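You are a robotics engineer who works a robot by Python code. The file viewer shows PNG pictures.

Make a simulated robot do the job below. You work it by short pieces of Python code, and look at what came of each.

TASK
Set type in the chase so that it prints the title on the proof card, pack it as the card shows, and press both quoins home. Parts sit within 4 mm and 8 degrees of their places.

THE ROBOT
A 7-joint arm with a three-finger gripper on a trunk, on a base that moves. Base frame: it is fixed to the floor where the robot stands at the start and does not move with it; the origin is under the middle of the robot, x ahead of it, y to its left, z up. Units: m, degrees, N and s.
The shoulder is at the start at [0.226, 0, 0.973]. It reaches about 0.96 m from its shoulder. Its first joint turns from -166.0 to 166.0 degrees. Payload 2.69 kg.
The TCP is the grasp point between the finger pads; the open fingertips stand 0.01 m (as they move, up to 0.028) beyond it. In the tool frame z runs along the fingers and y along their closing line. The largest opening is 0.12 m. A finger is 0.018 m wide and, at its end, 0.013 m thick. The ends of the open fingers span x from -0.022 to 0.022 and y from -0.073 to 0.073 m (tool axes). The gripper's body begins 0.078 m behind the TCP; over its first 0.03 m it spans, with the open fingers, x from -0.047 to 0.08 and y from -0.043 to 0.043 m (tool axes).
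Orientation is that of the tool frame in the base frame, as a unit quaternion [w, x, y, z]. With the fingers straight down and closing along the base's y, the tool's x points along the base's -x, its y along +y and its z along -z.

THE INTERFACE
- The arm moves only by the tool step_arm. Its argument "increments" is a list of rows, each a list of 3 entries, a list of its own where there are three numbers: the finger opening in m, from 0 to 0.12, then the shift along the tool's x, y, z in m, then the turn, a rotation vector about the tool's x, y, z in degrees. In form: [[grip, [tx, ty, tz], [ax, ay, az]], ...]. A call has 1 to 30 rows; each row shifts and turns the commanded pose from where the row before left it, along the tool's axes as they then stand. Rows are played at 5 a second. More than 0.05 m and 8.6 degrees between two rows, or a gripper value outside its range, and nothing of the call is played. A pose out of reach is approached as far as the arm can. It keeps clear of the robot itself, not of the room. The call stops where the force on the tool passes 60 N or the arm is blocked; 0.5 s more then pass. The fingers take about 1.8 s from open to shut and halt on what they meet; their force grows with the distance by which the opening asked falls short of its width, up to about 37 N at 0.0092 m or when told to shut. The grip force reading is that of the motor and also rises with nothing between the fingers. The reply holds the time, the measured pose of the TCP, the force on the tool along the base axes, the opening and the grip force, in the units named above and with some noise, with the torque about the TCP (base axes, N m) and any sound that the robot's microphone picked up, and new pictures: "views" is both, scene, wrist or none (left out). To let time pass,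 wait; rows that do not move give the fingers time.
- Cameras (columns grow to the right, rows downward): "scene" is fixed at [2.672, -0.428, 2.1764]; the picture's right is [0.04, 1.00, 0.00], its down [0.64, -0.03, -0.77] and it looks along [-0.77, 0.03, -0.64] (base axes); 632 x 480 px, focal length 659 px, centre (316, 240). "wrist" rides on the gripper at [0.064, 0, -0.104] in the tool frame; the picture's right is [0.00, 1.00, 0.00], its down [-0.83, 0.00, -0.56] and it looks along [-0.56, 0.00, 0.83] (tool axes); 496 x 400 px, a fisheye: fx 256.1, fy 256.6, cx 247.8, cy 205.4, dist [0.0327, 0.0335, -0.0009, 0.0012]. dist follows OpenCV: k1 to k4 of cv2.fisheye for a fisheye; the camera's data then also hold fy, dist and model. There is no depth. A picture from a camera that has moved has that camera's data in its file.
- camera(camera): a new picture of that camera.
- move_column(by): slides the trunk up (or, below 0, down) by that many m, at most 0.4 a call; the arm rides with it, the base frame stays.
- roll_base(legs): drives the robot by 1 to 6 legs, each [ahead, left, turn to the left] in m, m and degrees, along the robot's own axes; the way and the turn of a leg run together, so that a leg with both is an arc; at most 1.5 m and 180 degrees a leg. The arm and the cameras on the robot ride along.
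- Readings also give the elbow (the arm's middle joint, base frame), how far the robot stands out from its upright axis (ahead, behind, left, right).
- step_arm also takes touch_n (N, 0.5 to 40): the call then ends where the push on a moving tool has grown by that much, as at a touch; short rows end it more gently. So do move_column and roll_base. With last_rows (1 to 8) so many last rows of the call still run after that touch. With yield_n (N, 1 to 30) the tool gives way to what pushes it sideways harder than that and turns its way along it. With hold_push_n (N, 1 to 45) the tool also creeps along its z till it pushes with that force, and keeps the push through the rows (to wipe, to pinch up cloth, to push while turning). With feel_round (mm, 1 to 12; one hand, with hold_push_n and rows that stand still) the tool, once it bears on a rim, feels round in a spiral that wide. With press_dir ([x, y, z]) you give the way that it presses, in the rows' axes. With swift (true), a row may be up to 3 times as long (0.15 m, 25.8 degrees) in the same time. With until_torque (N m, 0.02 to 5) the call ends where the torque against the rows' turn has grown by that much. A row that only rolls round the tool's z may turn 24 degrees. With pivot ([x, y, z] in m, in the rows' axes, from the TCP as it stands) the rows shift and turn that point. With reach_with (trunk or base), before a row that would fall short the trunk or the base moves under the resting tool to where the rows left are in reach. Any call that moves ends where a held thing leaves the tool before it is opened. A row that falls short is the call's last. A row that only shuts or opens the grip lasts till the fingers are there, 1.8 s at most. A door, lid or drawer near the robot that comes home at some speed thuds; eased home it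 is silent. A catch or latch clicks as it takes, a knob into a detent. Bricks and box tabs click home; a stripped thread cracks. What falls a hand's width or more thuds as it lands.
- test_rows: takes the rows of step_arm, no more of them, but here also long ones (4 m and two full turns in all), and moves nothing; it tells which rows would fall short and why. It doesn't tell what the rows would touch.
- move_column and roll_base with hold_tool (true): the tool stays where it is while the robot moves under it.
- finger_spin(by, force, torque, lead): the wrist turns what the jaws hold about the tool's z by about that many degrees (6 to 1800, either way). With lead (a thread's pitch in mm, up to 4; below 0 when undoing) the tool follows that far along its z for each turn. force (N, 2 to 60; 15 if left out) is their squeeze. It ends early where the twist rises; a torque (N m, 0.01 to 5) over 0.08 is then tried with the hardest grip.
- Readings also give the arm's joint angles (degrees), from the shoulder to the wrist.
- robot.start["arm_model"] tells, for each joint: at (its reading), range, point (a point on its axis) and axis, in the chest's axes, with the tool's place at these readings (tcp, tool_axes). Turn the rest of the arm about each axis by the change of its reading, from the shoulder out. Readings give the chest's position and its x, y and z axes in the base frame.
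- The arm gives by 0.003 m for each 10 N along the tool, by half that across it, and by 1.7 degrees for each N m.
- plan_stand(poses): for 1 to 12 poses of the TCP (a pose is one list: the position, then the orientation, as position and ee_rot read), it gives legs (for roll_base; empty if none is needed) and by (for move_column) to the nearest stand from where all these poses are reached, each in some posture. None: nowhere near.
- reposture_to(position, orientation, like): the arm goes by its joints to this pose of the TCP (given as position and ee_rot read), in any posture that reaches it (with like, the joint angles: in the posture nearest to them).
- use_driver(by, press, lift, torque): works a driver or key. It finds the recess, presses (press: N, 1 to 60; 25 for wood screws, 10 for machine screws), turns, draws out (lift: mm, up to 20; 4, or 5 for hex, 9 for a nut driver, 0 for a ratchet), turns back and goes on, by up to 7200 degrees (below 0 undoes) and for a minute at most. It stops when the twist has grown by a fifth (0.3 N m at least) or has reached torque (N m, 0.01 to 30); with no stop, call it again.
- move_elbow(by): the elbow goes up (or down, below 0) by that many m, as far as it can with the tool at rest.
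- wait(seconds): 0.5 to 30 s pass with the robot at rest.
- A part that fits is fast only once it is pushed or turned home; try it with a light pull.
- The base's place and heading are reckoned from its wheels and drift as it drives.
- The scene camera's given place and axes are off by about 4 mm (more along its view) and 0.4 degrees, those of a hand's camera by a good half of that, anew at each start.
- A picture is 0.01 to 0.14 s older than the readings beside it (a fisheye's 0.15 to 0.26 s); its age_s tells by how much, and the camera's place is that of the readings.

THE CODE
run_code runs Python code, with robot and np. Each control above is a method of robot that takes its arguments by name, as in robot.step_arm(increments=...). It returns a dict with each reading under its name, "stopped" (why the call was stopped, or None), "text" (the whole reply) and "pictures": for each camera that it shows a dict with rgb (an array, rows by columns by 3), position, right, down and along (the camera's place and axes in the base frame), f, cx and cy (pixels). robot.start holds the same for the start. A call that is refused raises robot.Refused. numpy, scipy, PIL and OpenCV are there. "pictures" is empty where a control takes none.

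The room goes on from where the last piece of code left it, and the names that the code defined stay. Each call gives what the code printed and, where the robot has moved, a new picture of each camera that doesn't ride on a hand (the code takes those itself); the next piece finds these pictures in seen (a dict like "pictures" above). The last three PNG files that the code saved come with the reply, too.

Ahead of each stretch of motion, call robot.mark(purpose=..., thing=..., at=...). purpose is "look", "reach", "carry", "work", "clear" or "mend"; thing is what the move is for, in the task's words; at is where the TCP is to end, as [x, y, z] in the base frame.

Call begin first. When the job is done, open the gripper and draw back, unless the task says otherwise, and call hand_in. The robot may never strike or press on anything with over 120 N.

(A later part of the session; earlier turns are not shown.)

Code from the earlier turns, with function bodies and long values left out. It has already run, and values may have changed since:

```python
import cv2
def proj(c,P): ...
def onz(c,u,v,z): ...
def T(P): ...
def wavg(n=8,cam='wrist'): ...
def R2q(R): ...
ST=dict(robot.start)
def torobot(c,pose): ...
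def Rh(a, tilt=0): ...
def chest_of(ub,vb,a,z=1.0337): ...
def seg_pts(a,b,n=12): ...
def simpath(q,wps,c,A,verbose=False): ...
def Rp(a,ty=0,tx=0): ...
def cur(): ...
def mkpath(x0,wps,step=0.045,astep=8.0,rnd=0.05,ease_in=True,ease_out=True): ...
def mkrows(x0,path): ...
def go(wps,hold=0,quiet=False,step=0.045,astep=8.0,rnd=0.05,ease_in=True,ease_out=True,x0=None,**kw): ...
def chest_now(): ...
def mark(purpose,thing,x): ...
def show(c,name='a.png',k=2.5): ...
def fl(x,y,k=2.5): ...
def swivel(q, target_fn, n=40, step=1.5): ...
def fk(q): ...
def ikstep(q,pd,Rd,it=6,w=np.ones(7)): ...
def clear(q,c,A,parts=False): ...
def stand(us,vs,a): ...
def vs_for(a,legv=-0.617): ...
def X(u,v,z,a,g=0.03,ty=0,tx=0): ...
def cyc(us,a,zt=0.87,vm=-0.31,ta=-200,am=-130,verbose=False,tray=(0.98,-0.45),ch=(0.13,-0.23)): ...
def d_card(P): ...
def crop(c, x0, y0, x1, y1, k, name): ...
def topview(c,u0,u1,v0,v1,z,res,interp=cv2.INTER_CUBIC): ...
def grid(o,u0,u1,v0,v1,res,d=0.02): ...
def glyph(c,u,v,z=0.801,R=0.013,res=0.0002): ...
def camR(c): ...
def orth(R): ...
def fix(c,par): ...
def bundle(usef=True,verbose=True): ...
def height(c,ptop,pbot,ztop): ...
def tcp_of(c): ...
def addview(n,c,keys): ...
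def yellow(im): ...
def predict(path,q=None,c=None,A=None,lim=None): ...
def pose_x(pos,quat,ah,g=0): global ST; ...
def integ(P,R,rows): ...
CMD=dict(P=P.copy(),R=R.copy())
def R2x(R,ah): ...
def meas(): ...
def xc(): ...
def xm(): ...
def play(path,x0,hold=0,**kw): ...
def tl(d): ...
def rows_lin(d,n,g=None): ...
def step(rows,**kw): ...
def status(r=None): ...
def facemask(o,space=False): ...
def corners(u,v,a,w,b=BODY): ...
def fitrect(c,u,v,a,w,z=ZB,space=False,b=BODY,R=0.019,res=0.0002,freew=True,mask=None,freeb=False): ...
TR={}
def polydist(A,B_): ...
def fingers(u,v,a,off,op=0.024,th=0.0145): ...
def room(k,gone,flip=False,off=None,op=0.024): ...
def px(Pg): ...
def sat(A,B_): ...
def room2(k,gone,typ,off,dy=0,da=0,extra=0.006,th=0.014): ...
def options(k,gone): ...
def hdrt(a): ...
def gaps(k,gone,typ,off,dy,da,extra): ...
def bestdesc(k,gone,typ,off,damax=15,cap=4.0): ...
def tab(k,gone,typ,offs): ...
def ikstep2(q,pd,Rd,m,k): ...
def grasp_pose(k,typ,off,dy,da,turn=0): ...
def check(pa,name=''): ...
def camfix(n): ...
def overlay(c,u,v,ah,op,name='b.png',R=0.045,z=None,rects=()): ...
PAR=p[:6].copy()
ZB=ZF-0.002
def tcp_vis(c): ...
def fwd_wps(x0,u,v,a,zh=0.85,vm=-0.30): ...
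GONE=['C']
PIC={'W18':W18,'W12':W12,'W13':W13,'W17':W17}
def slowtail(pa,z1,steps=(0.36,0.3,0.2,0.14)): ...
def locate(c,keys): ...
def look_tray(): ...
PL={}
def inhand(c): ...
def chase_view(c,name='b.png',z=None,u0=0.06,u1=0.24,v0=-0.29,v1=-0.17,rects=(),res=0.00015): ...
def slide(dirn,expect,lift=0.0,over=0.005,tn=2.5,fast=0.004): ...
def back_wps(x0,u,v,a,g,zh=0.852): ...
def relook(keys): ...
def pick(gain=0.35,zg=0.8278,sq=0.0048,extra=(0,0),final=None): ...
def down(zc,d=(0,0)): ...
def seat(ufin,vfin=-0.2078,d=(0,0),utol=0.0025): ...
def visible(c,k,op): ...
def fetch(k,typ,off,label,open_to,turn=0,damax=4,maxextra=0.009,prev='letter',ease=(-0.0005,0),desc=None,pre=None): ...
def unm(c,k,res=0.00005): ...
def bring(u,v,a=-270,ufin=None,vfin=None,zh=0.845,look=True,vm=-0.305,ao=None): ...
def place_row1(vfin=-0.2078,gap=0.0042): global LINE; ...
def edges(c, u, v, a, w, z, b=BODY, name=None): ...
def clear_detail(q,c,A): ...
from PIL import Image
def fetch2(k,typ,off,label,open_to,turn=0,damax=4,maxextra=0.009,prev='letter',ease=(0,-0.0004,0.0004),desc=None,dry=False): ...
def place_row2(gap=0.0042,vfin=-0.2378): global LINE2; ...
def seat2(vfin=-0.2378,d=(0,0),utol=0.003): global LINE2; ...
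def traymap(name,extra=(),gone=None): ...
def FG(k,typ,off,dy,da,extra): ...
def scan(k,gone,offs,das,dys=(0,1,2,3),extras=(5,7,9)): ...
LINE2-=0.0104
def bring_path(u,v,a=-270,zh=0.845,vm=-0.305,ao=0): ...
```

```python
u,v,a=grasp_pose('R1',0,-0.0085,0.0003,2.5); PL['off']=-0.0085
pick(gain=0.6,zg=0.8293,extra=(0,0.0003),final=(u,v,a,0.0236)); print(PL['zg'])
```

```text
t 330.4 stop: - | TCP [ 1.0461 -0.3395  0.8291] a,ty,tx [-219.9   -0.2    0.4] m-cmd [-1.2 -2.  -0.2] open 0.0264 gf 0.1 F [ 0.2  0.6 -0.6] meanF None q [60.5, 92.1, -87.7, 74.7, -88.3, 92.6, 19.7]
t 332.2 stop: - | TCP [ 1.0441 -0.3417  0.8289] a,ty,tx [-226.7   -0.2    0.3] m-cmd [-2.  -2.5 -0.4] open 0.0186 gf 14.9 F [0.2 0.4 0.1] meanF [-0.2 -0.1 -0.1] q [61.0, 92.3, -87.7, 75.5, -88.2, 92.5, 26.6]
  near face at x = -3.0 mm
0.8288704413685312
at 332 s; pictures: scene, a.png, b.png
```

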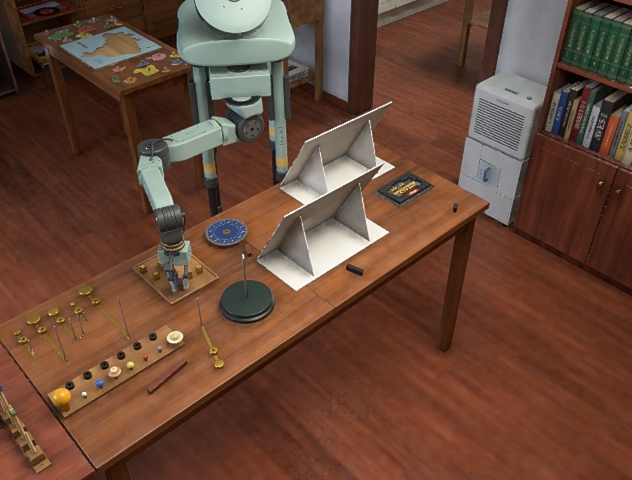

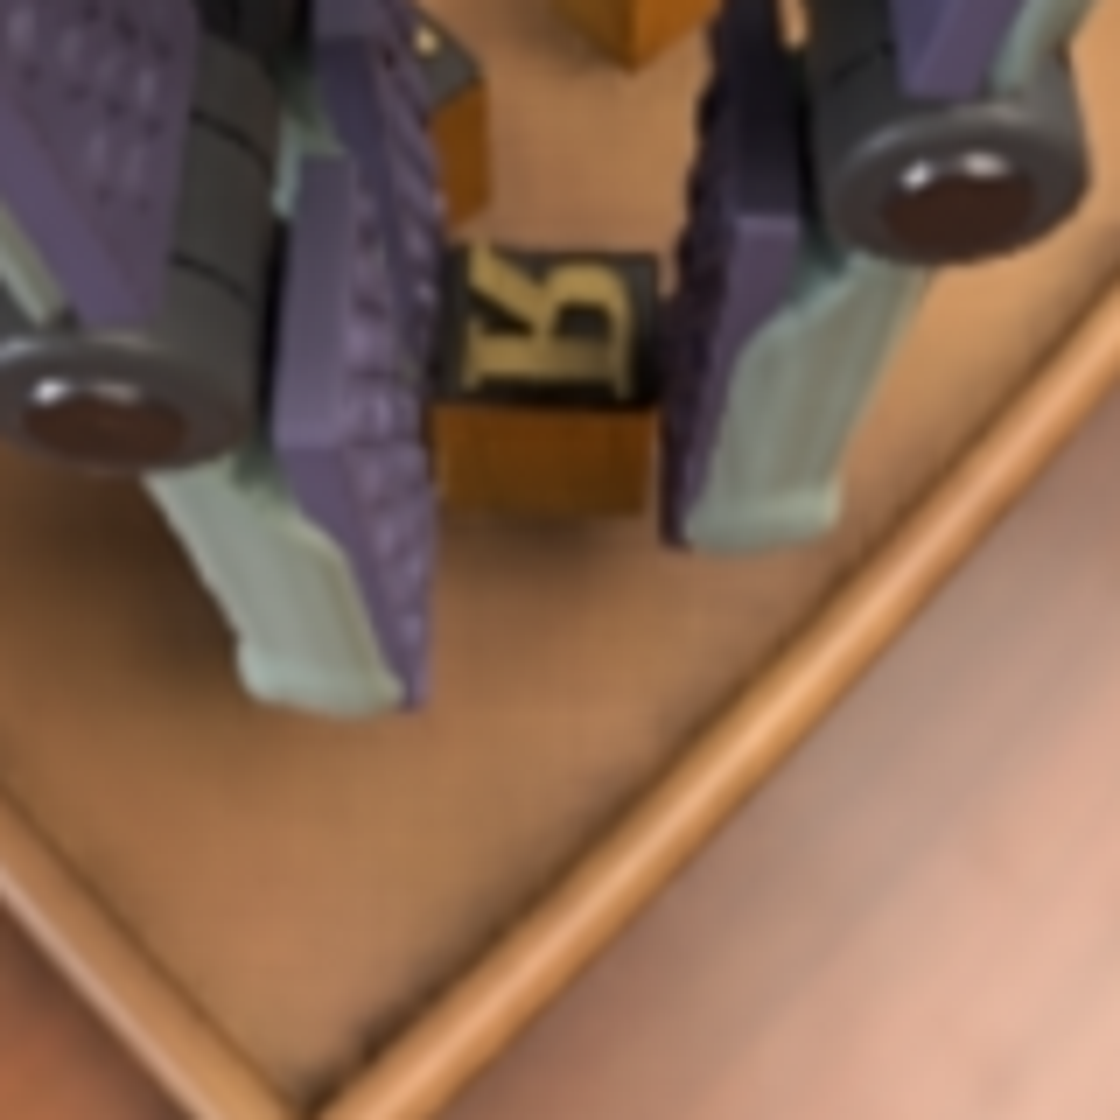

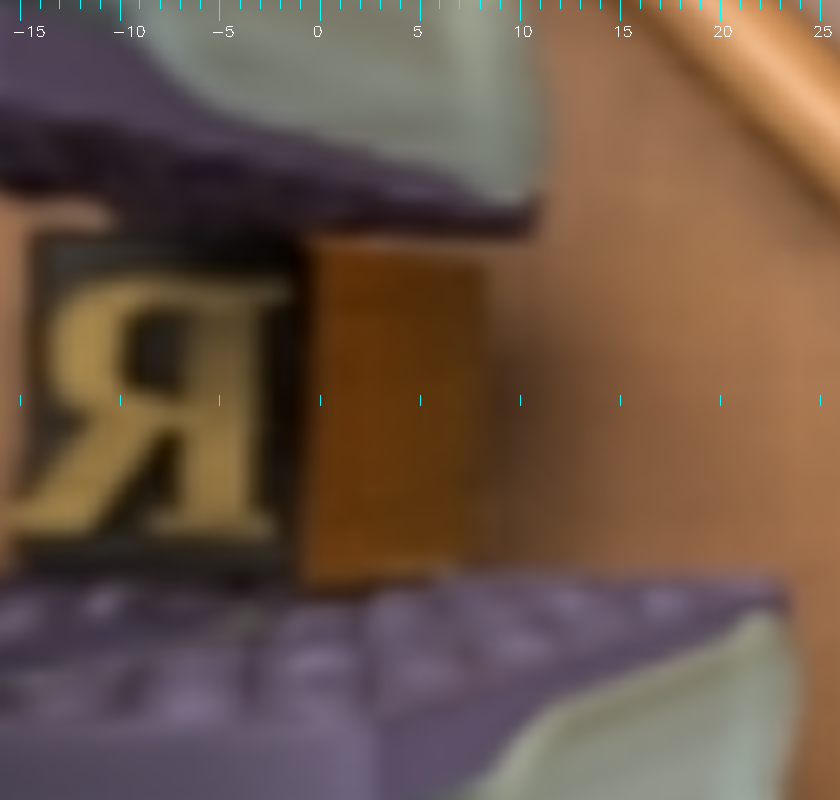

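```python
PL['xr']=-0.0007
if bring(0.1305,-0.2430,ufin=0.1305,vfin=-0.238,look=False,ao=-3):
    c=wavg(12); PIC['over_R1']=c; chase_view(c,'b.png',rects=[(CMD['P'][0]-0.0078,CMD['P'][1],0,0.0143)])
```

```text
rows 29 end q [ -39.  112. -111.   84.  -65.   73.  170.] arm 0.048 hand 0.051 leg 0.045 err 0.0000 j7 26.0 172.0
t 338.0 stop: - | TCP [ 0.1282 -0.2434  0.8472] a,ty,tx [-270.1   -0.1    0.1] m-cmd [-2.3 -0.4  2.2] open 0.0186 gf 14.8 F [-0.6  0.7 -0.1] meanF None q [-39.5, 114.2, -111.3, 83.4, -62.4, 73.6, 169.7]
at 338 s; pictures: scene, b.png
```

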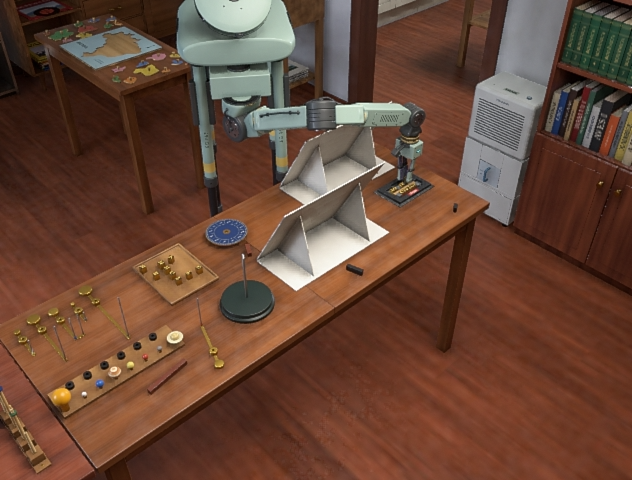

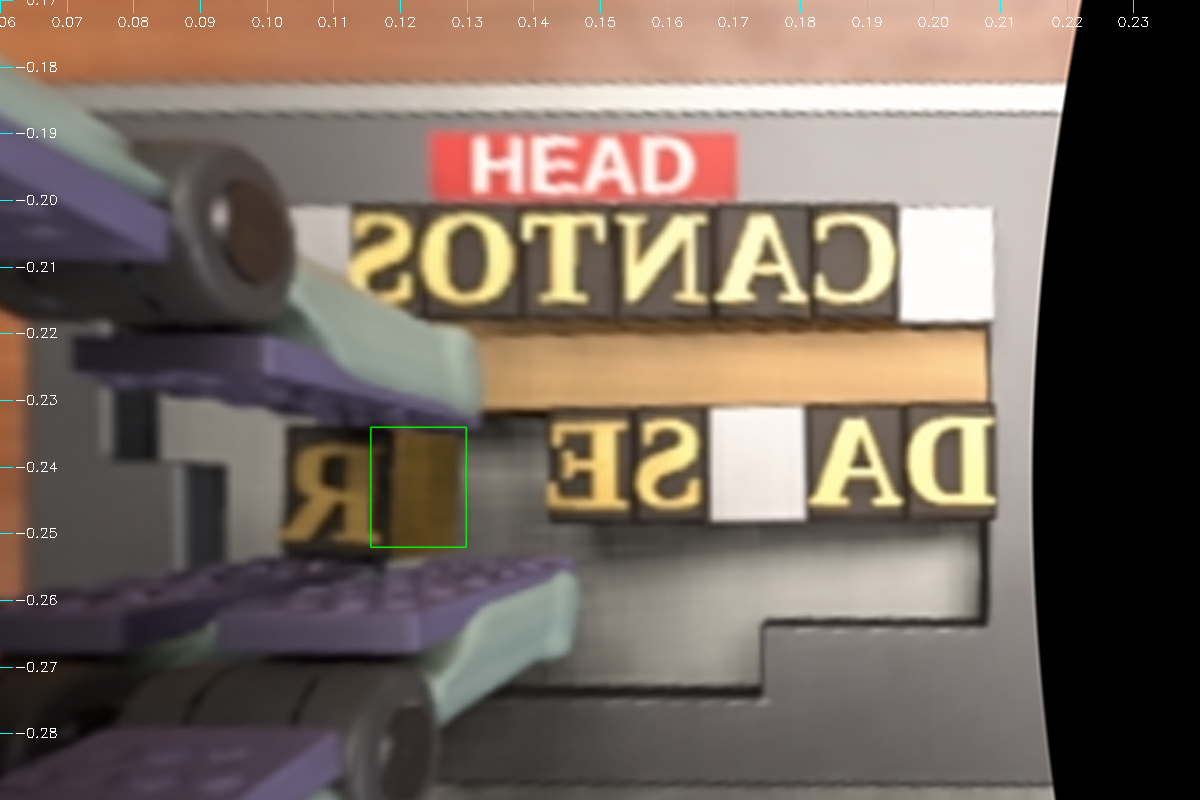

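```python
r=down(PL['zg']+0.0012,(0.002,0.001)); status(r); zc=CMD['P'][2]; print(zc-PL['zg'])
if r['stopped'] and abs(zc-PL['zg']-0.0012)<0.0024:
    r=slide([0,1,0],-0.238-CMD['P'][1],lift=0.0005,over=0.004)
c=wavg(12); PIC['seated_R1']=c; chase_view(c,'a.png')
```

```text
t 340.2 stop: stopped in row 8: the force on the tool changed by as much a | TCP [ 0.1311 -0.2415  0.831 ] a,ty,tx [-270.1   -0.1    0.1] m-cmd [-1.4  0.5  0. ] open 0.0186 gf 14.8 F [-0.1  0.8  0. ] meanF None q [-39.3, 113.2, -112.3, 84.2, -63.5, 72.1, 170.1]
0.0021411552578705084
t 342.0 stop: stopped in row 7: the force on the tool changed by as much a | TCP [ 0.1316 -0.2376  0.8306] a,ty,tx [-270.1   -0.1    0.1] m-cmd [-0.9  0.  -0.9] open 0.0186 gf 14.5 F [-0.1 -0.9  0.1] meanF None q [-39.5, 112.9, -112.3, 83.3, -63.4, 72.4, 169.4]
at 342 s; pictures: scene, a.png
```

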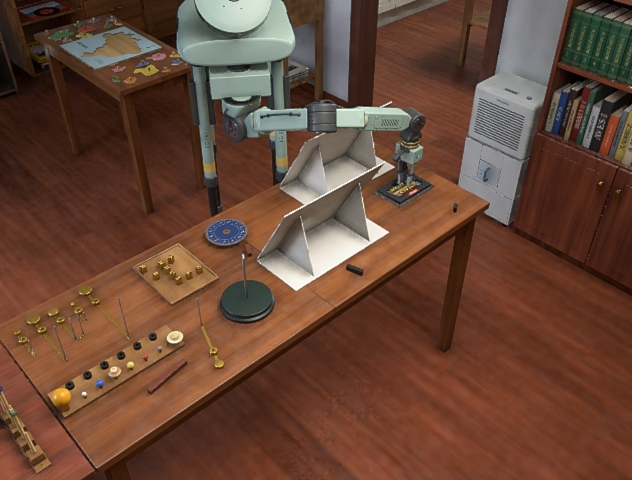

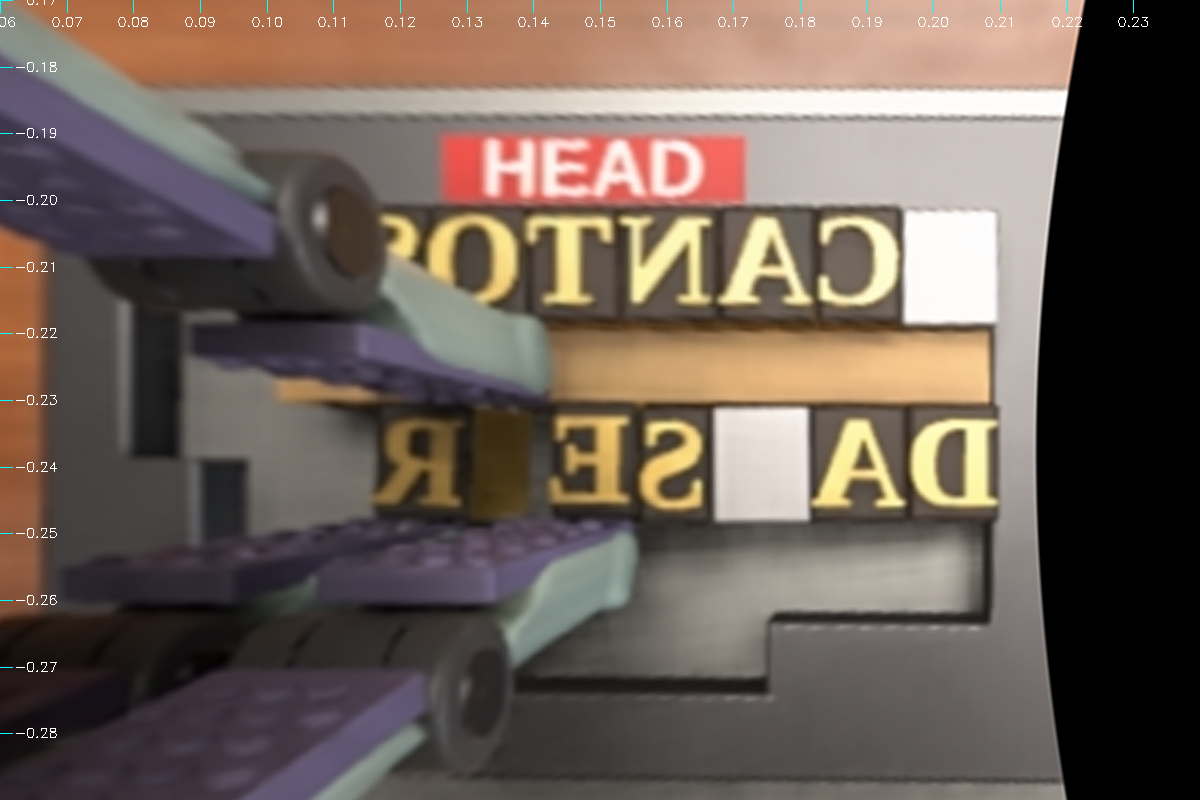

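```python
fetch2('R2',0,0.0015,'letter R',0.0212,prev='letter R',ease=(0,-0.0015,0.0))
```

```text
R2 gaps [(4.5, 'R2', 0), (4.5, 'R2', 1), (4.5, 'R2', 2)] pose 1.0805 -0.4955 -357 op 0.027
 rows 31 end q [ 80.  93. -87.  84. -87.  94. 146.] arm 0.055 hand 0.053 leg 0.010 err 0.0000 j7 145.0 172.0
t 342.8 stop: - | TCP [ 0.1308 -0.2389  0.8293] a,ty,tx [-270.1   -0.     0.2] m-cmd [-1.7  0.2 -2.2] open 0.0213 gf 0.1 F [ 0.6 -0.9  1.7] meanF None q [-39.5, 113.0, -112.4, 83.6, -63.5, 72.2, 169.8]
t 349.9 stop: - | TCP [ 1.0795 -0.4956  0.8398] a,ty,tx [-356.8   -0.1   -0.1] m-cmd [-2.  -1.3 -3.7] open 0.0263 gf 0.1 F [0.4 0.2 0.6] meanF [ 0.1  0.4 -0.4] q [80.3, 97.2, -91.3, 84.4, -82.6, 89.5, 146.1]
  located by [('A2', 0.9), ('R2', 1.2)] shift [ 0.6 -1.7 -2.3]
  tip [ 1.0805 -0.4976  0.8091] a -357.0 wanted-tip mm [0.1 2.1] wanted-cmd [-1.  -1.2] target fit-map [ 0.6 -3.4] 2.3
  gaps now [(4.0, 'R2', 0), (4.3, 'R2', 2), (4.3, 'R2', 1), (15.3, 'M', 2)]
at 350 s; pictures: scene, b.png, a.png
```

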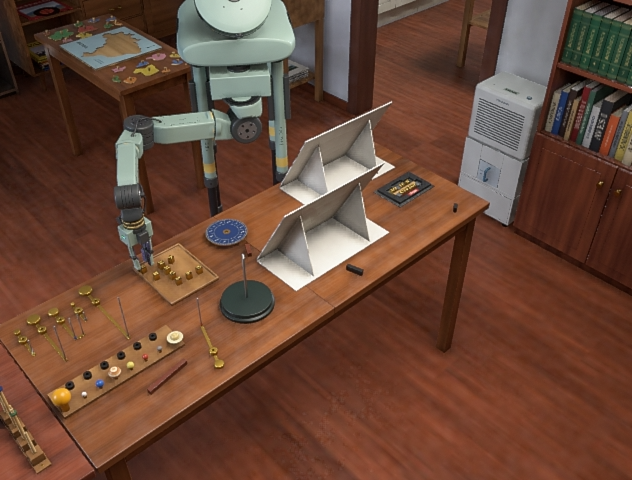

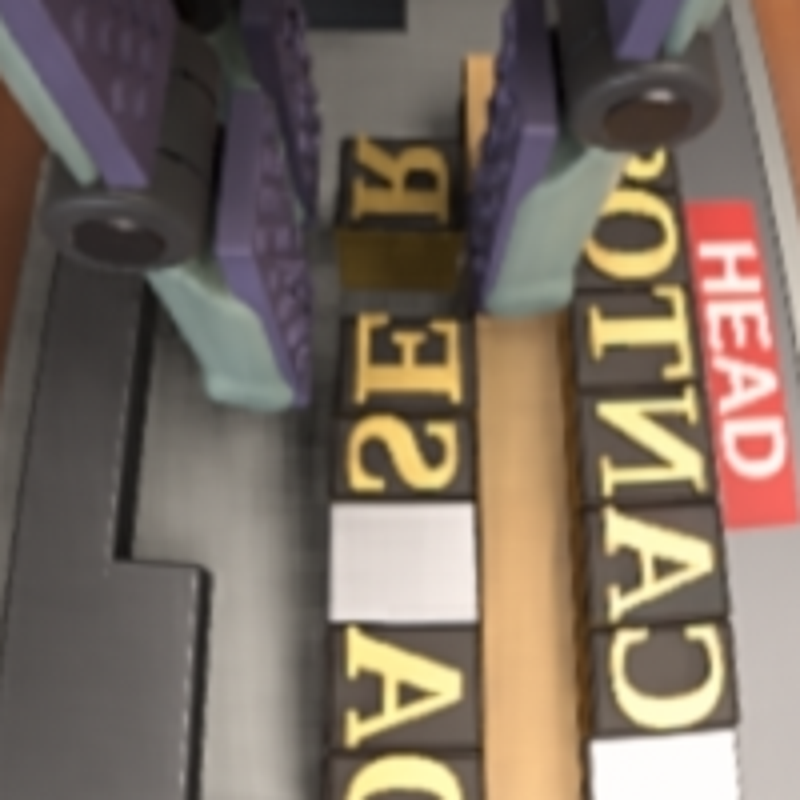

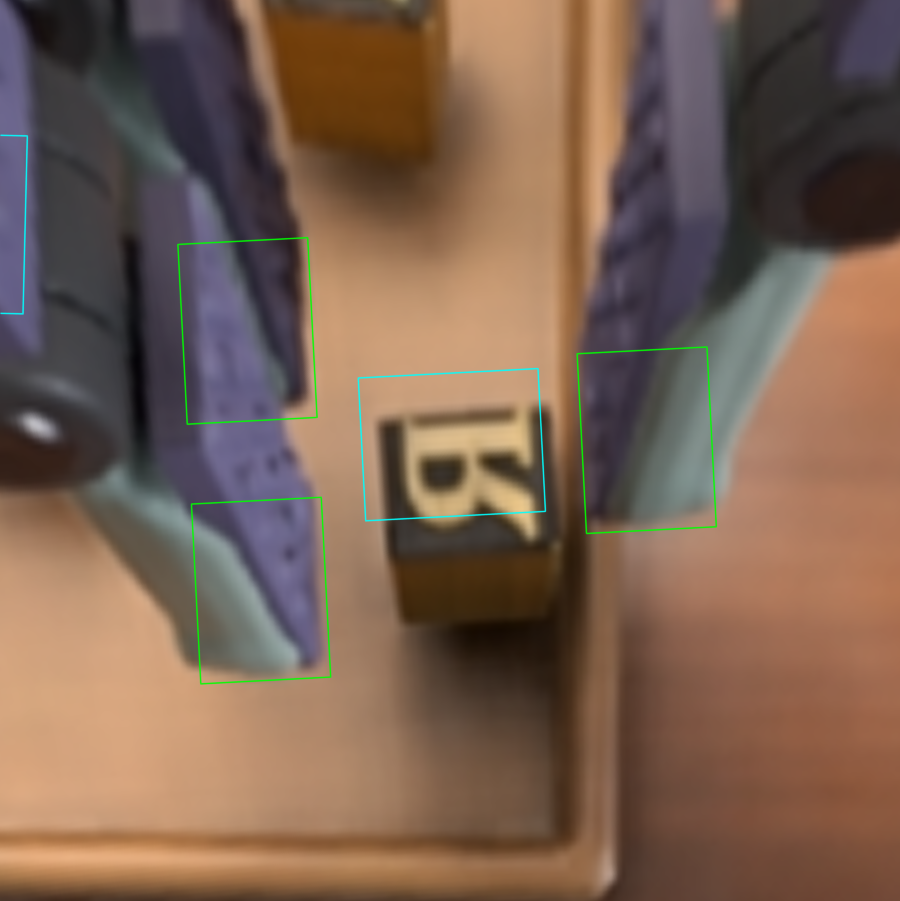

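```python
c=fix(wavg(16),PAR); out,o=fitrect(c,1.0812,-0.4988,-86,0.0143,z=ZB,freew=False); print(out)
Pv,Rv=tcp_vis(c); print(Pv,meas()[0])
overlay(c,out[0],out[1],-176,0.027,name='a.png',rects=[[out[0],out[1],out[2],0.0143]])
s=wavg(6,'scene')
for nm,(pb,pt) in dict(rod1=((128,338.5),(119,298.5)),w1=((85.5,291),None),w2=((73,304),None)).items():
    P=onz(s,*pb,0.785); print(nm,T(P))
    if pt: 
        zs=np.arange(0.79,1.0,0.002); e=[np.linalg.norm(proj(s,[P[0],P[1],z])-pt) for z in zs]; print('  top',zs[np.argmin(e)],min(e))
```

```text
(np.float64(1.080461213757215), np.float64(-0.4976292599660601), np.float64(-84.30012240562858), np.float64(0.0143), np.float64(0.018))
[ 1.0797 -0.4956  0.8395] [ 1.0795 -0.4956  0.8398]
rod1 [ 1.2942 -0.2919  0.785 ]
  top 0.9400000000000002 1.7189129986409086
w1 [ 1.2898 -0.5476  0.785 ]
w2 [ 1.3435 -0.5221  0.785 ]
at 350 s; pictures: a.png
```

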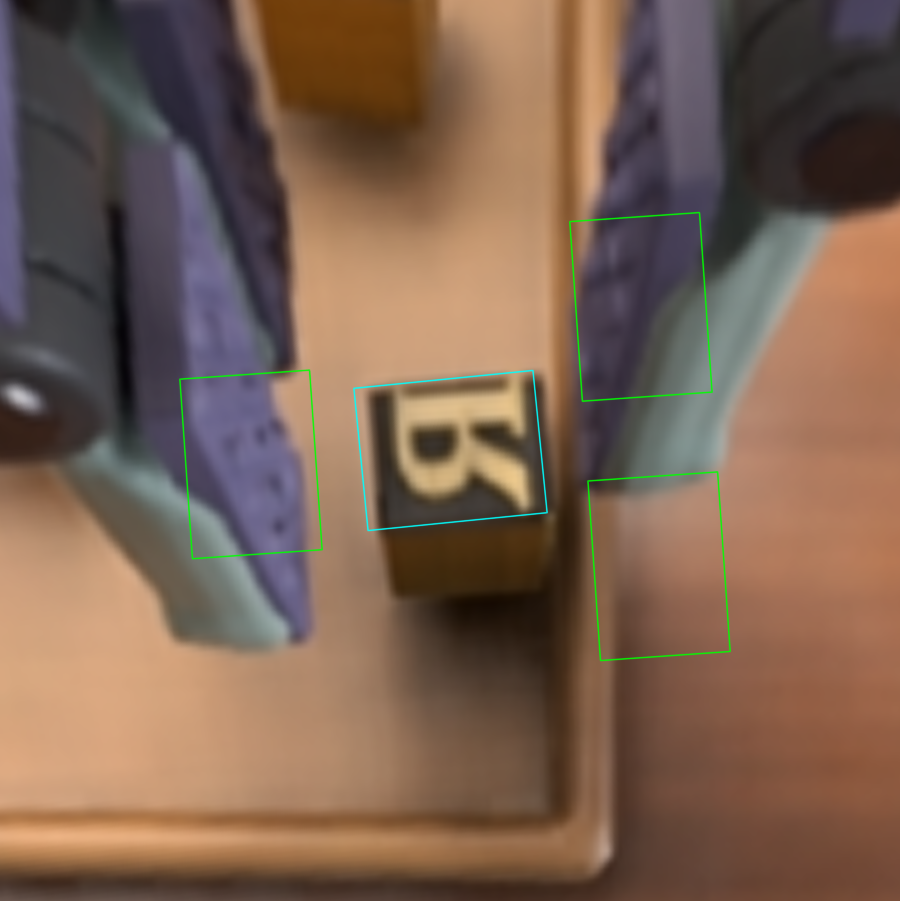

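```python
TR['R2']=[1.0815,-0.4980,94.0,0.0143]
u,v,a=grasp_pose('R2',0,0.0015,0,0); print(u,v,a)
x0=xc(); x1=x0.copy(); x1[2]=0.850
pa=[x1]
for t in np.cumsum([0.6,1,1,1,1,1,1,1,0.6])/8.2:
    x=x1.copy(); x[3]=x0[3]+(a-x0[3])*t; pa.append(x)
pa+= [np.array(X(u+0.001,v+0.001,0.846,a,x0[6])),np.array(X(u+0.001,v+0.001,0.8435,a,x0[6]))]
pa=np.array(pa); rows=mkrows(x0,pa); print(np.round([r_[1]+r_[2] for r_ in rows],4)); check(pa)
PL.update(u=u,v=v,a=a)
mark('mend','letter R',X(u,v,0.8295,0)); r=play(pa,x0,hold=2); status(r)
c=fix(wavg(12),PAR); PIC['tray_R2']=c; Pv,Rv=tcp_vis(c); tip=Pv+Rv[:,2]*0.028; PL['tip']=tip; ah=R2x(Rv,a)[0]
out,o=fitrect(c,*TR['R2'],z=ZB,freew=False); print(tip,ah,out)
overlay(c,tip[0],tip[1],ah,ST['opening'],name='a.png',rects=[TR['R2']])
```

```text
1.081604634710616 -0.49949634607538973 -176.0
[[  0.       0.      -0.0065   0.       0.       0.    ]
 [  0.       0.       0.       0.       0.     -13.2439]
 [  0.       0.       0.       0.       0.     -22.0732]
 [  0.       0.       0.       0.       0.     -22.0732]
 [  0.       0.       0.       0.       0.     -22.0732]
 [  0.       0.       0.       0.       0.     -22.0732]
 [  0.       0.       0.       0.       0.     -22.0732]
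 [  0.       0.       0.       0.       0.     -22.0732]
 [  0.       0.       0.       0.       0.     -22.0732]
 [  0.       0.       0.       0.       0.     -13.2439]
 [ -0.0043   0.0008   0.004    0.       0.       0.    ]
 [  0.       0.       0.0025   0.       0.       0.    ]]
 rows 12 end q [ 80.  93. -87.  84. -87.  94. -35.] arm 0.182 hand 0.319 leg 0.014 err 0.0001 j7 -35.0 146.0
t 352.8 stop: - | TCP [ 1.0813 -0.4995  0.8407] a,ty,tx [-176.2   -0.2   -0.1] m-cmd [-1.3 -1.  -2.8] open 0.0263 gf 0.0 F [ 0.4 -0.2 -0.3] meanF [ 0.1  0.6 -0.7] q [80.7, 93.6, -87.2, 84.3, -86.6, 93.0, -34.7]
[ 1.0806 -0.4992  0.8133] -176.1018661808895 (np.float64(1.0814359421044126), np.float64(-0.4972093536348122), np.float64(93.71842530034264), np.float64(0.0143), np.float64(0.018))
at 353 s; pictures: scene, a.png
```

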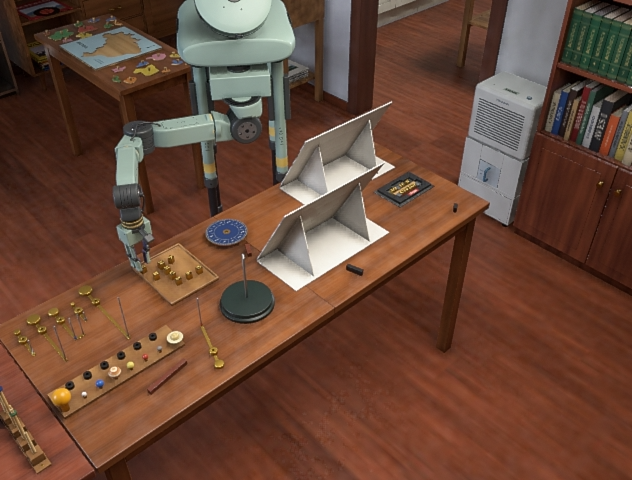

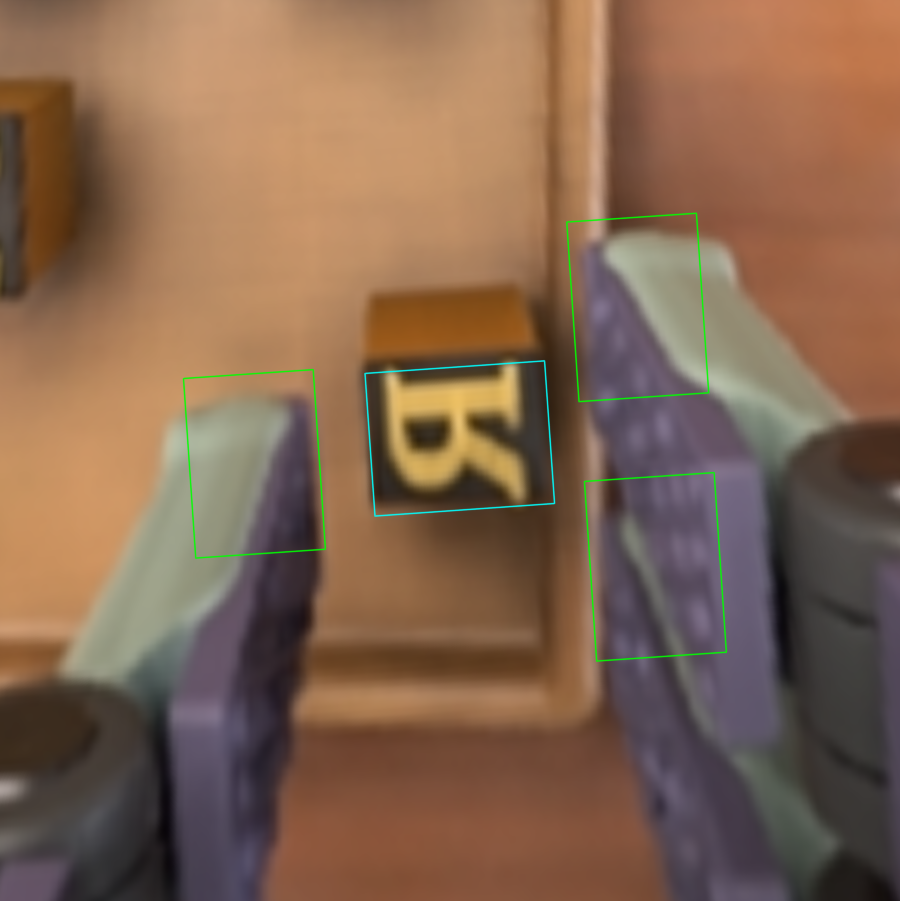

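```python
pick(gain=0.5,zg=0.8305,extra=(0,0.0005)); print(PL['zg'])
```

```text
t 354.7 stop: - | TCP [ 1.0807 -0.5002  0.8273] a,ty,tx [-176.2   -0.3   -0.1] m-cmd [-2.4 -2.  -3.2] open 0.0263 gf 0.1 F [ 0.  -0.3 -0.8] meanF None q [80.8, 92.7, -88.0, 84.7, -87.4, 92.1, -34.5]
t 355.7 stop: - | TCP [ 1.0808 -0.4994  0.8297] a,ty,tx [-176.2   -0.3   -0.1] m-cmd [-2.4 -1.3 -0.8] open 0.0181 gf 15.0 F [ 0.4 -0.9  1.8] meanF [-0.1 -0.   0.8] q [80.9, 92.8, -88.0, 84.7, -87.3, 92.1, -34.5]
  near face at x = 8.8 mm
0.8296746234280789
at 356 s; pictures: scene, a.png, b.png
```

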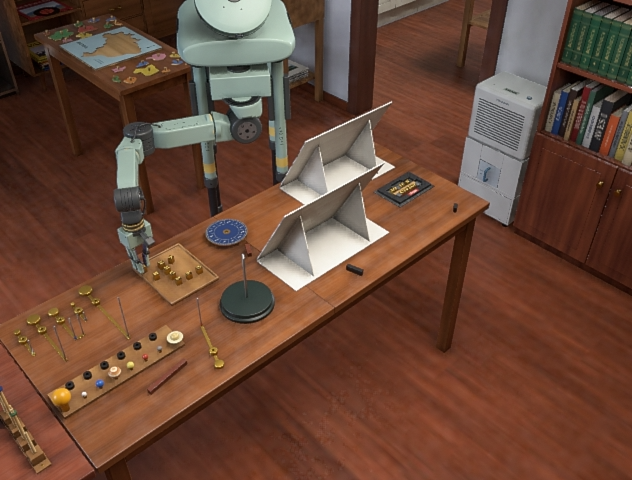

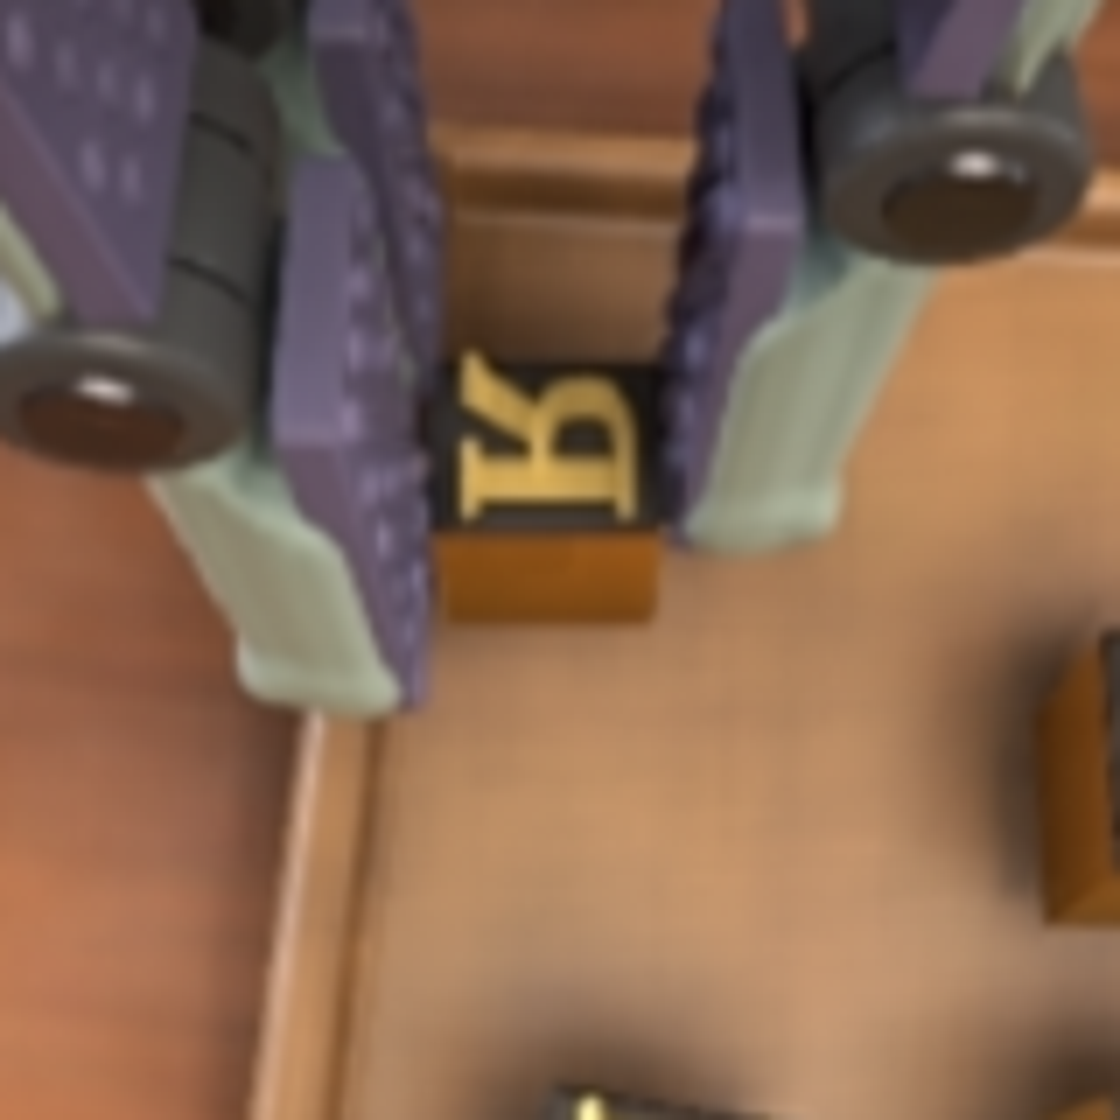

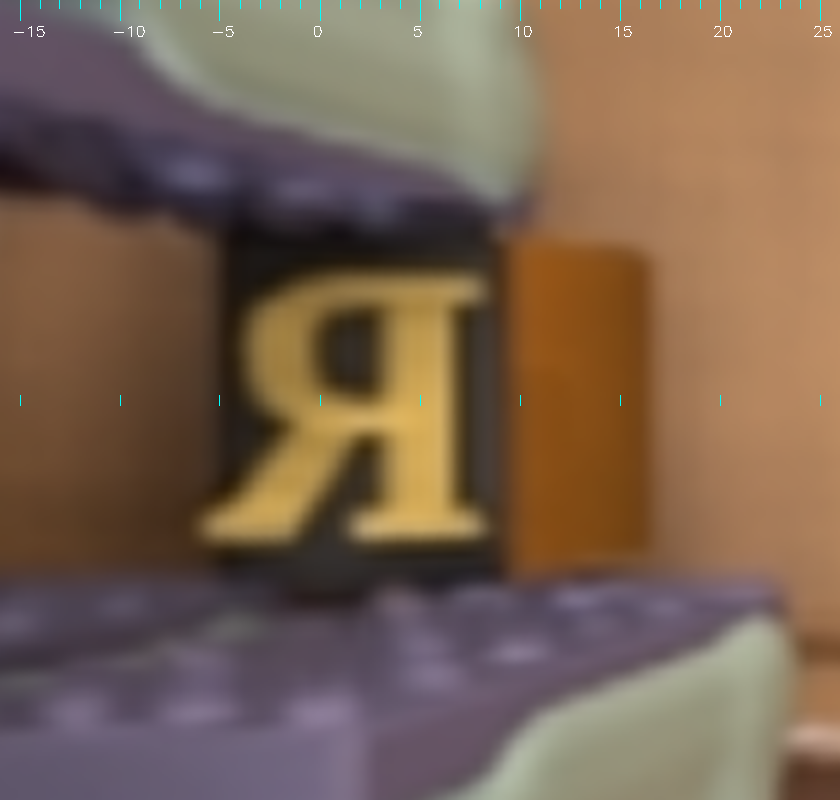

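```python
PL['xr']=0.0094; PL['zg']=0.8288
LINE2-=0.0144
uf=LINE2-0.0097-0.0005; PL['uf']=uf; print(uf)
for ao in(0,-3,-5,-7):
    pa=bring_path(0.103,-0.2435,ao=ao); o=predict(np.vstack([pa,X(0.103,-0.2435,0.830,-270),X(uf,-0.238,0.83,-270),X(uf,-0.238,0.88,-270)]))
    print(ao,'arm',o[:,-4].min().round(3),'err',o[:,-1].max().round(4),np.argmax(o[:,-1]),len(o),o[-4:,-4].round(3),o[-2,:7].round())
if bring(0.103,-0.2435,ufin=uf,vfin=-0.238,look=False,ao=-6):
    c=wavg(12); PIC['over_R2']=c; chase_view(c,'b.png',rects=[(CMD['P'][0]+0.0025,CMD['P'][1],0,0.0143)]); print('arm clear',round(clear(np.array(ST['joint angles']),*chest_now(),True)[0],3))
```

```text
0.11930000000000006
0 arm 0.035 err 0.0004 30 32 [0.039 0.035 0.041 0.056] [ -40.  110. -109.   81.  -66.   75.  170.]
-3 arm 0.042 err 0.0004 30 32 [0.047 0.042 0.047 0.062] [ -41.  112. -112.   81.  -64.   73.  169.]
-5 arm 0.045 err 0.0004 30 32 [0.051 0.045 0.049 0.063] [ -41.  113. -113.   81.  -63.   73.  169.]
-7 arm 0.048 err 0.0023 22 32 [0.056 0.048 0.052 0.065] [ -42.  113. -114.   81.  -62.   72.  169.]
 rows 31 end q [ -42.  113. -114.   81.  -62.   72.  169.] arm 0.046 hand 0.050 leg 0.012 err 0.0024 j7 -35.0 172.0
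NOT OK
at 356 s; pictures: none, as the robot has not moved
```

```python
if bring(0.103,-0.2435,ufin=uf,vfin=-0.238,look=False,ao=-5):
    c=wavg(12); PIC['over_R2']=c; chase_view(c,'b.png',rects=[(CMD['P'][0]+0.0025,CMD['P'][1],0,0.0143)]); print('arm clear',round(clear(np.array(ST['joint angles']),*chest_now(),True)[0],3))
```

```text
rows 31 end q [ -41.  113. -113.   81.  -63.   73.  169.] arm 0.044 hand 0.050 leg 0.012 err 0.0004 j7 -35.0 172.0
t 361.9 stop: - | TCP [ 0.1027 -0.241   0.8439] a,ty,tx [-270.3   -0.1    0.1] m-cmd [-0.3  2.5 -1.1] open 0.0181 gf 15.5 F [ 0.1  0.2 -0.1] meanF None q [-44.9, 115.2, -116.1, 78.6, -58.7, 72.2, 168.1]
arm clear 0.059
at 362 s; pictures: scene, b.png
```

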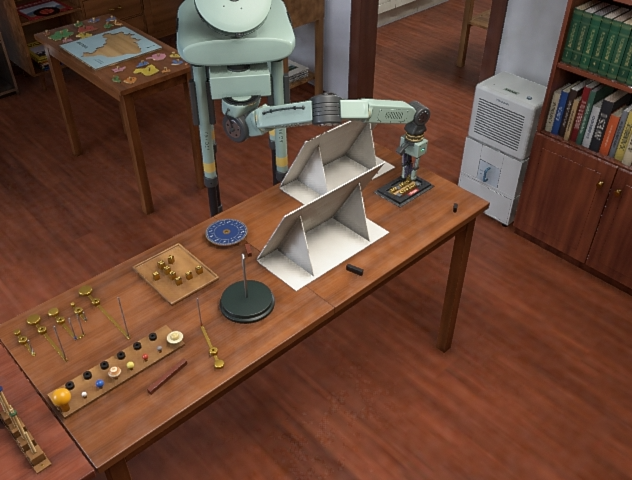

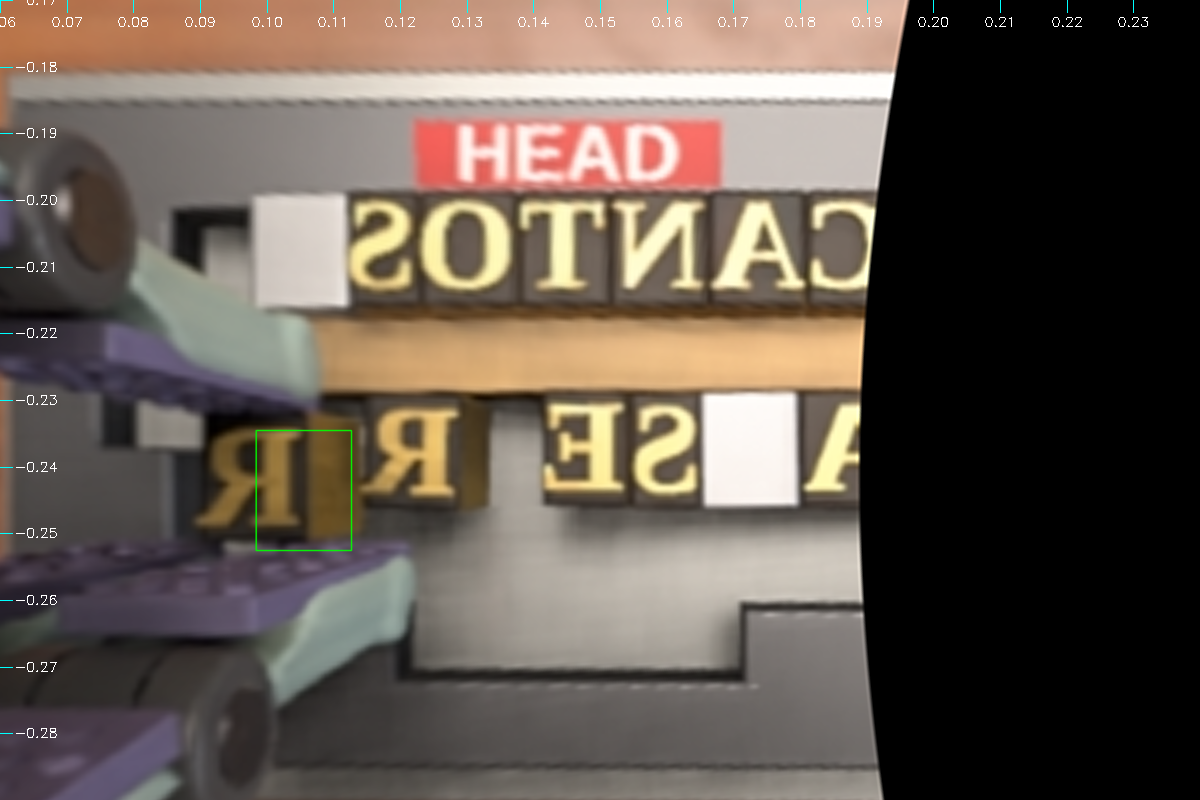

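```python
seat2(d=(-0.0014,0))
```

```text
t 363.8 stop: stopped in row 7: the force on the tool changed by as much a | TCP [ 0.1    -0.2409  0.8296] a,ty,tx [-270.3   -0.1    0.1] m-cmd [-1.6  2.6  0. ] open 0.0181 gf 14.6 F [-0.4 -0.2  0.5] meanF None q [-45.6, 113.9, -116.9, 78.0, -59.5, 71.4, 168.2]
t 366.0 stop: stopped in row 9: the force on the tool changed by as much a | TCP [ 0.1174 -0.2416  0.8314] a,ty,tx [-270.2   -0.     0.1] m-cmd [0.  1.9 1.1] open 0.0181 gf 15.5 F [-0.4  0.6 -0.8] meanF None q [-42.8, 115.1, -116.5, 81.6, -59.5, 70.3, 168.5]
   u off by -1.9 mm
t 367.4 stop: stopped in row 4: the force on the tool changed by as much a | TCP [ 0.1171 -0.2366  0.8302] a,ty,tx [-270.3   -0.1    0. ] m-cmd [-0.4  0.  -0.1] open 0.0181 gf 15.4 F [-0.8  0.6 -0.4] meanF None q [-42.9, 114.8, -116.6, 80.7, -59.5, 70.6, 168.0]
   v off by 1.2 mm
LINE2 0.11510000000000005 by touch 0.11333864468522134
arm clear 0.059
at 367 s; pictures: scene, a.png
```

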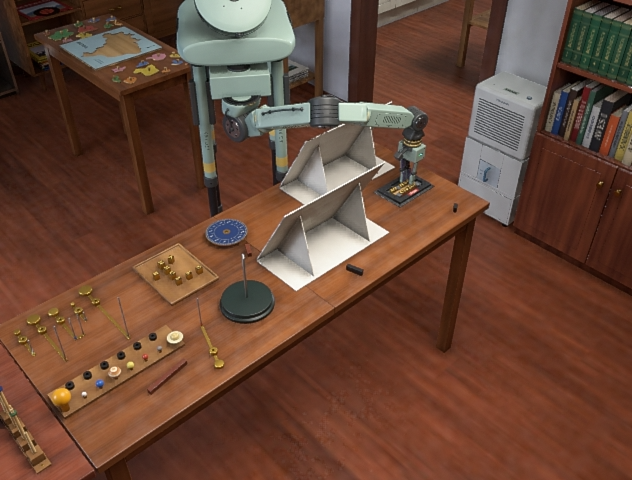

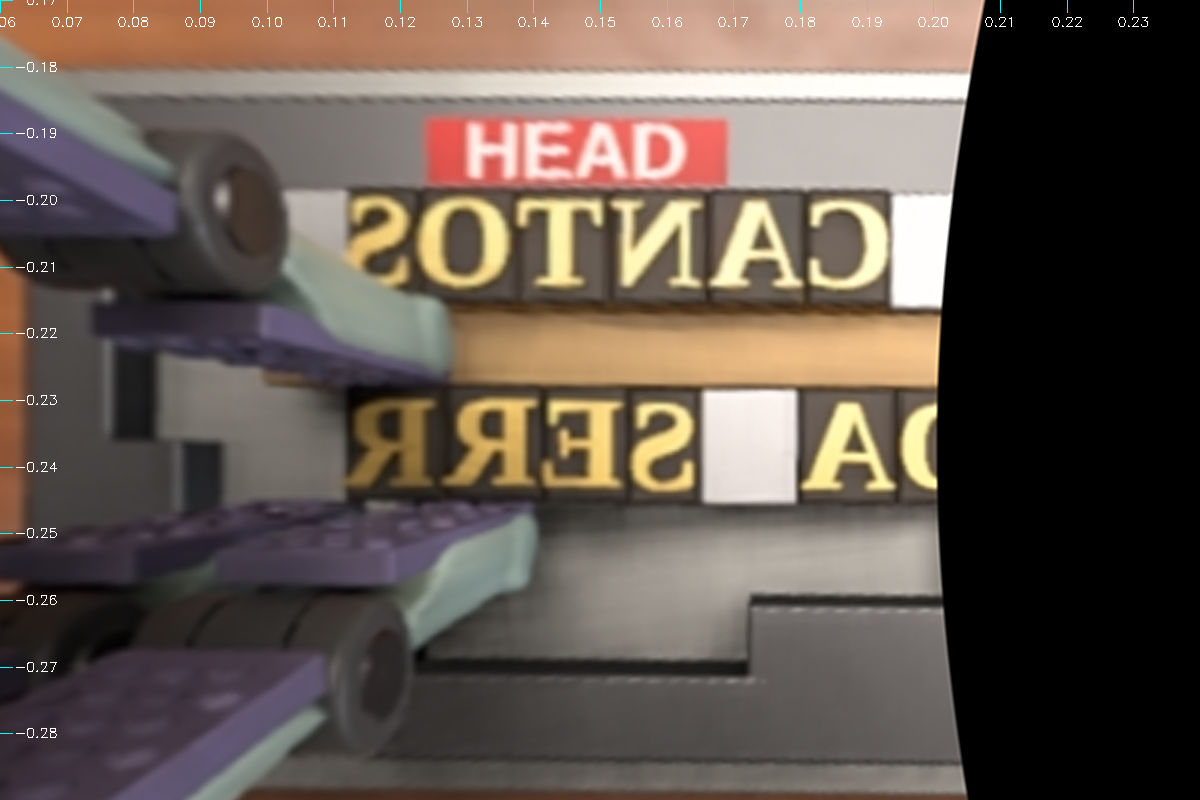

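```python
ims=[]
for n in['tray_R2','held_R2','tray_E']:
    c=PIC[n] if n=='tray_R2' else fix(PIC[n],PAR)
    u0,u1,v0,v1,res=0.96,1.05,-0.51,-0.42,0.00018
    o=grid(topview(c,u0,u1,v0,v1,ZB+0.001,res),u0,u1,v0,v1,res,0.01)
    for j in('A2','M','H'):
        Pg=corners(*TR[j]); cv2.polylines(o,[np.round(np.stack([(Pg[:,0]-u0)/res,(v1-Pg[:,1])/res],1)*16).astype(np.int32)],True,(0,255,0),1,cv2.LINE_AA,4)
    ims.append(o)
Image.fromarray(np.hstack(ims)).save('a.png')
```

```text
at 367 s; pictures: a.png
```

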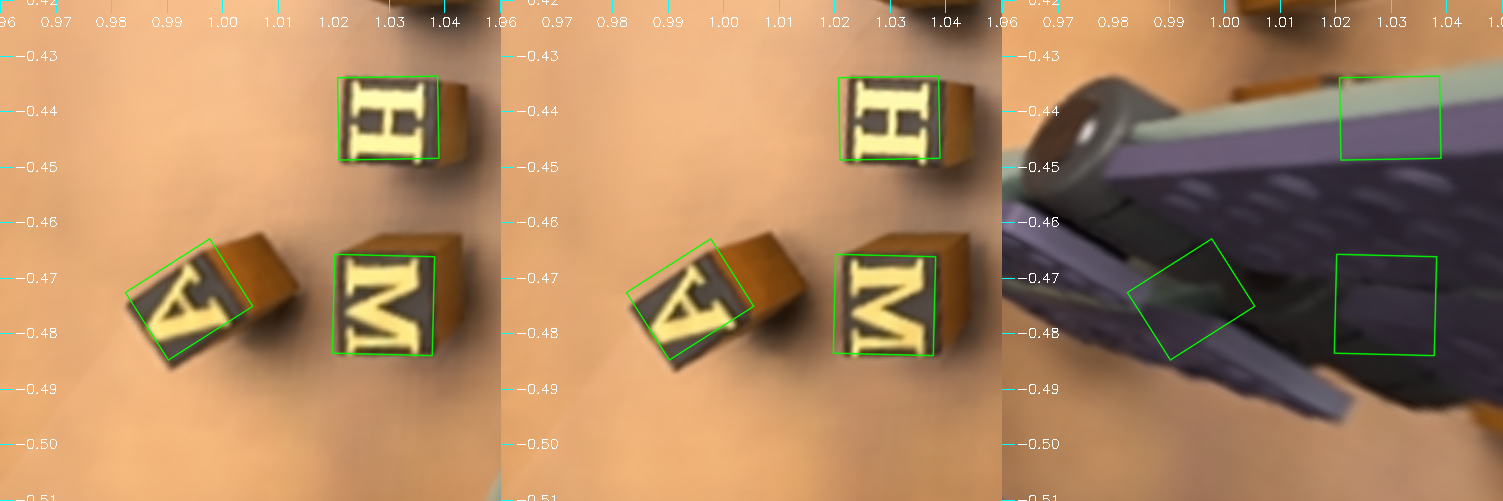

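```python
TR['A2']=[0.9940,-0.4754,122.5,0.0144]
print(gaps('A2',GONE,0,-0.0135,-0.0005,10,0.009)[:4])
fetch2('A2',0,-0.0135,'letter A',0.0210,prev='letter R',ease=(-0.0003,-0.0016,0.0),desc=(-0.0005,10,0.009))
```

```text
[(np.float64(2.01), 'M', 2), (np.float64(3.89), 'A2', 2), (np.float64(4.58), 'A2', 0), (np.float64(10.88), 'H', 2)]
A2 gaps [(2.01, 'M', 2), (3.89, 'A2', 2), (4.58, 'A2', 0)] pose 0.9852 -0.4651 -137.5 op 0.027
 rows 31 end q [ 82.  87. -81. 103. -91. 100. -57.] arm 0.056 hand 0.053 leg 0.011 err 0.0000 j7 -57.0 168.0
t 368.3 stop: - | TCP [ 0.1163 -0.24    0.8308] a,ty,tx [-270.3   -0.1    0.1] m-cmd [-0.8 -1.9  0.5] open 0.0202 gf 0.1 F [-0.1  0.3  0.6] meanF None q [-43.0, 114.9, -116.6, 81.0, -59.5, 70.5, 168.3]
t 375.4 stop: - | TCP [ 0.9861 -0.4664  0.843 ] a,ty,tx [-137.7   -0.3   -0.2] m-cmd [-0.2 -2.5 -0.5] open 0.027 gf 0.0 F [-0.1  0.3 -0.3] meanF [-0.3  0.2  0.1] q [83.3, 90.7, -84.0, 103.3, -87.8, 95.4, -56.9]
  located by [('A2', 7.7), ('B', 2.4), ('F', 0.6), ('P', 1.6)] shift [-0.2 -1.  -1.7]
  tip [ 0.986  -0.4677  0.8146] a -137.4 wanted-tip mm [-0.8  2.6] wanted-cmd [-1.  -1.2] target fit-map [-1.3  0. ] 2.7
  gaps now [(-0.3, 'M', 2), (2.7, 'A2', 2), (5.3, 'A2', 0), (9.9, 'A2', 1)]
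at 375 s; pictures: scene, b.png, a.png
```

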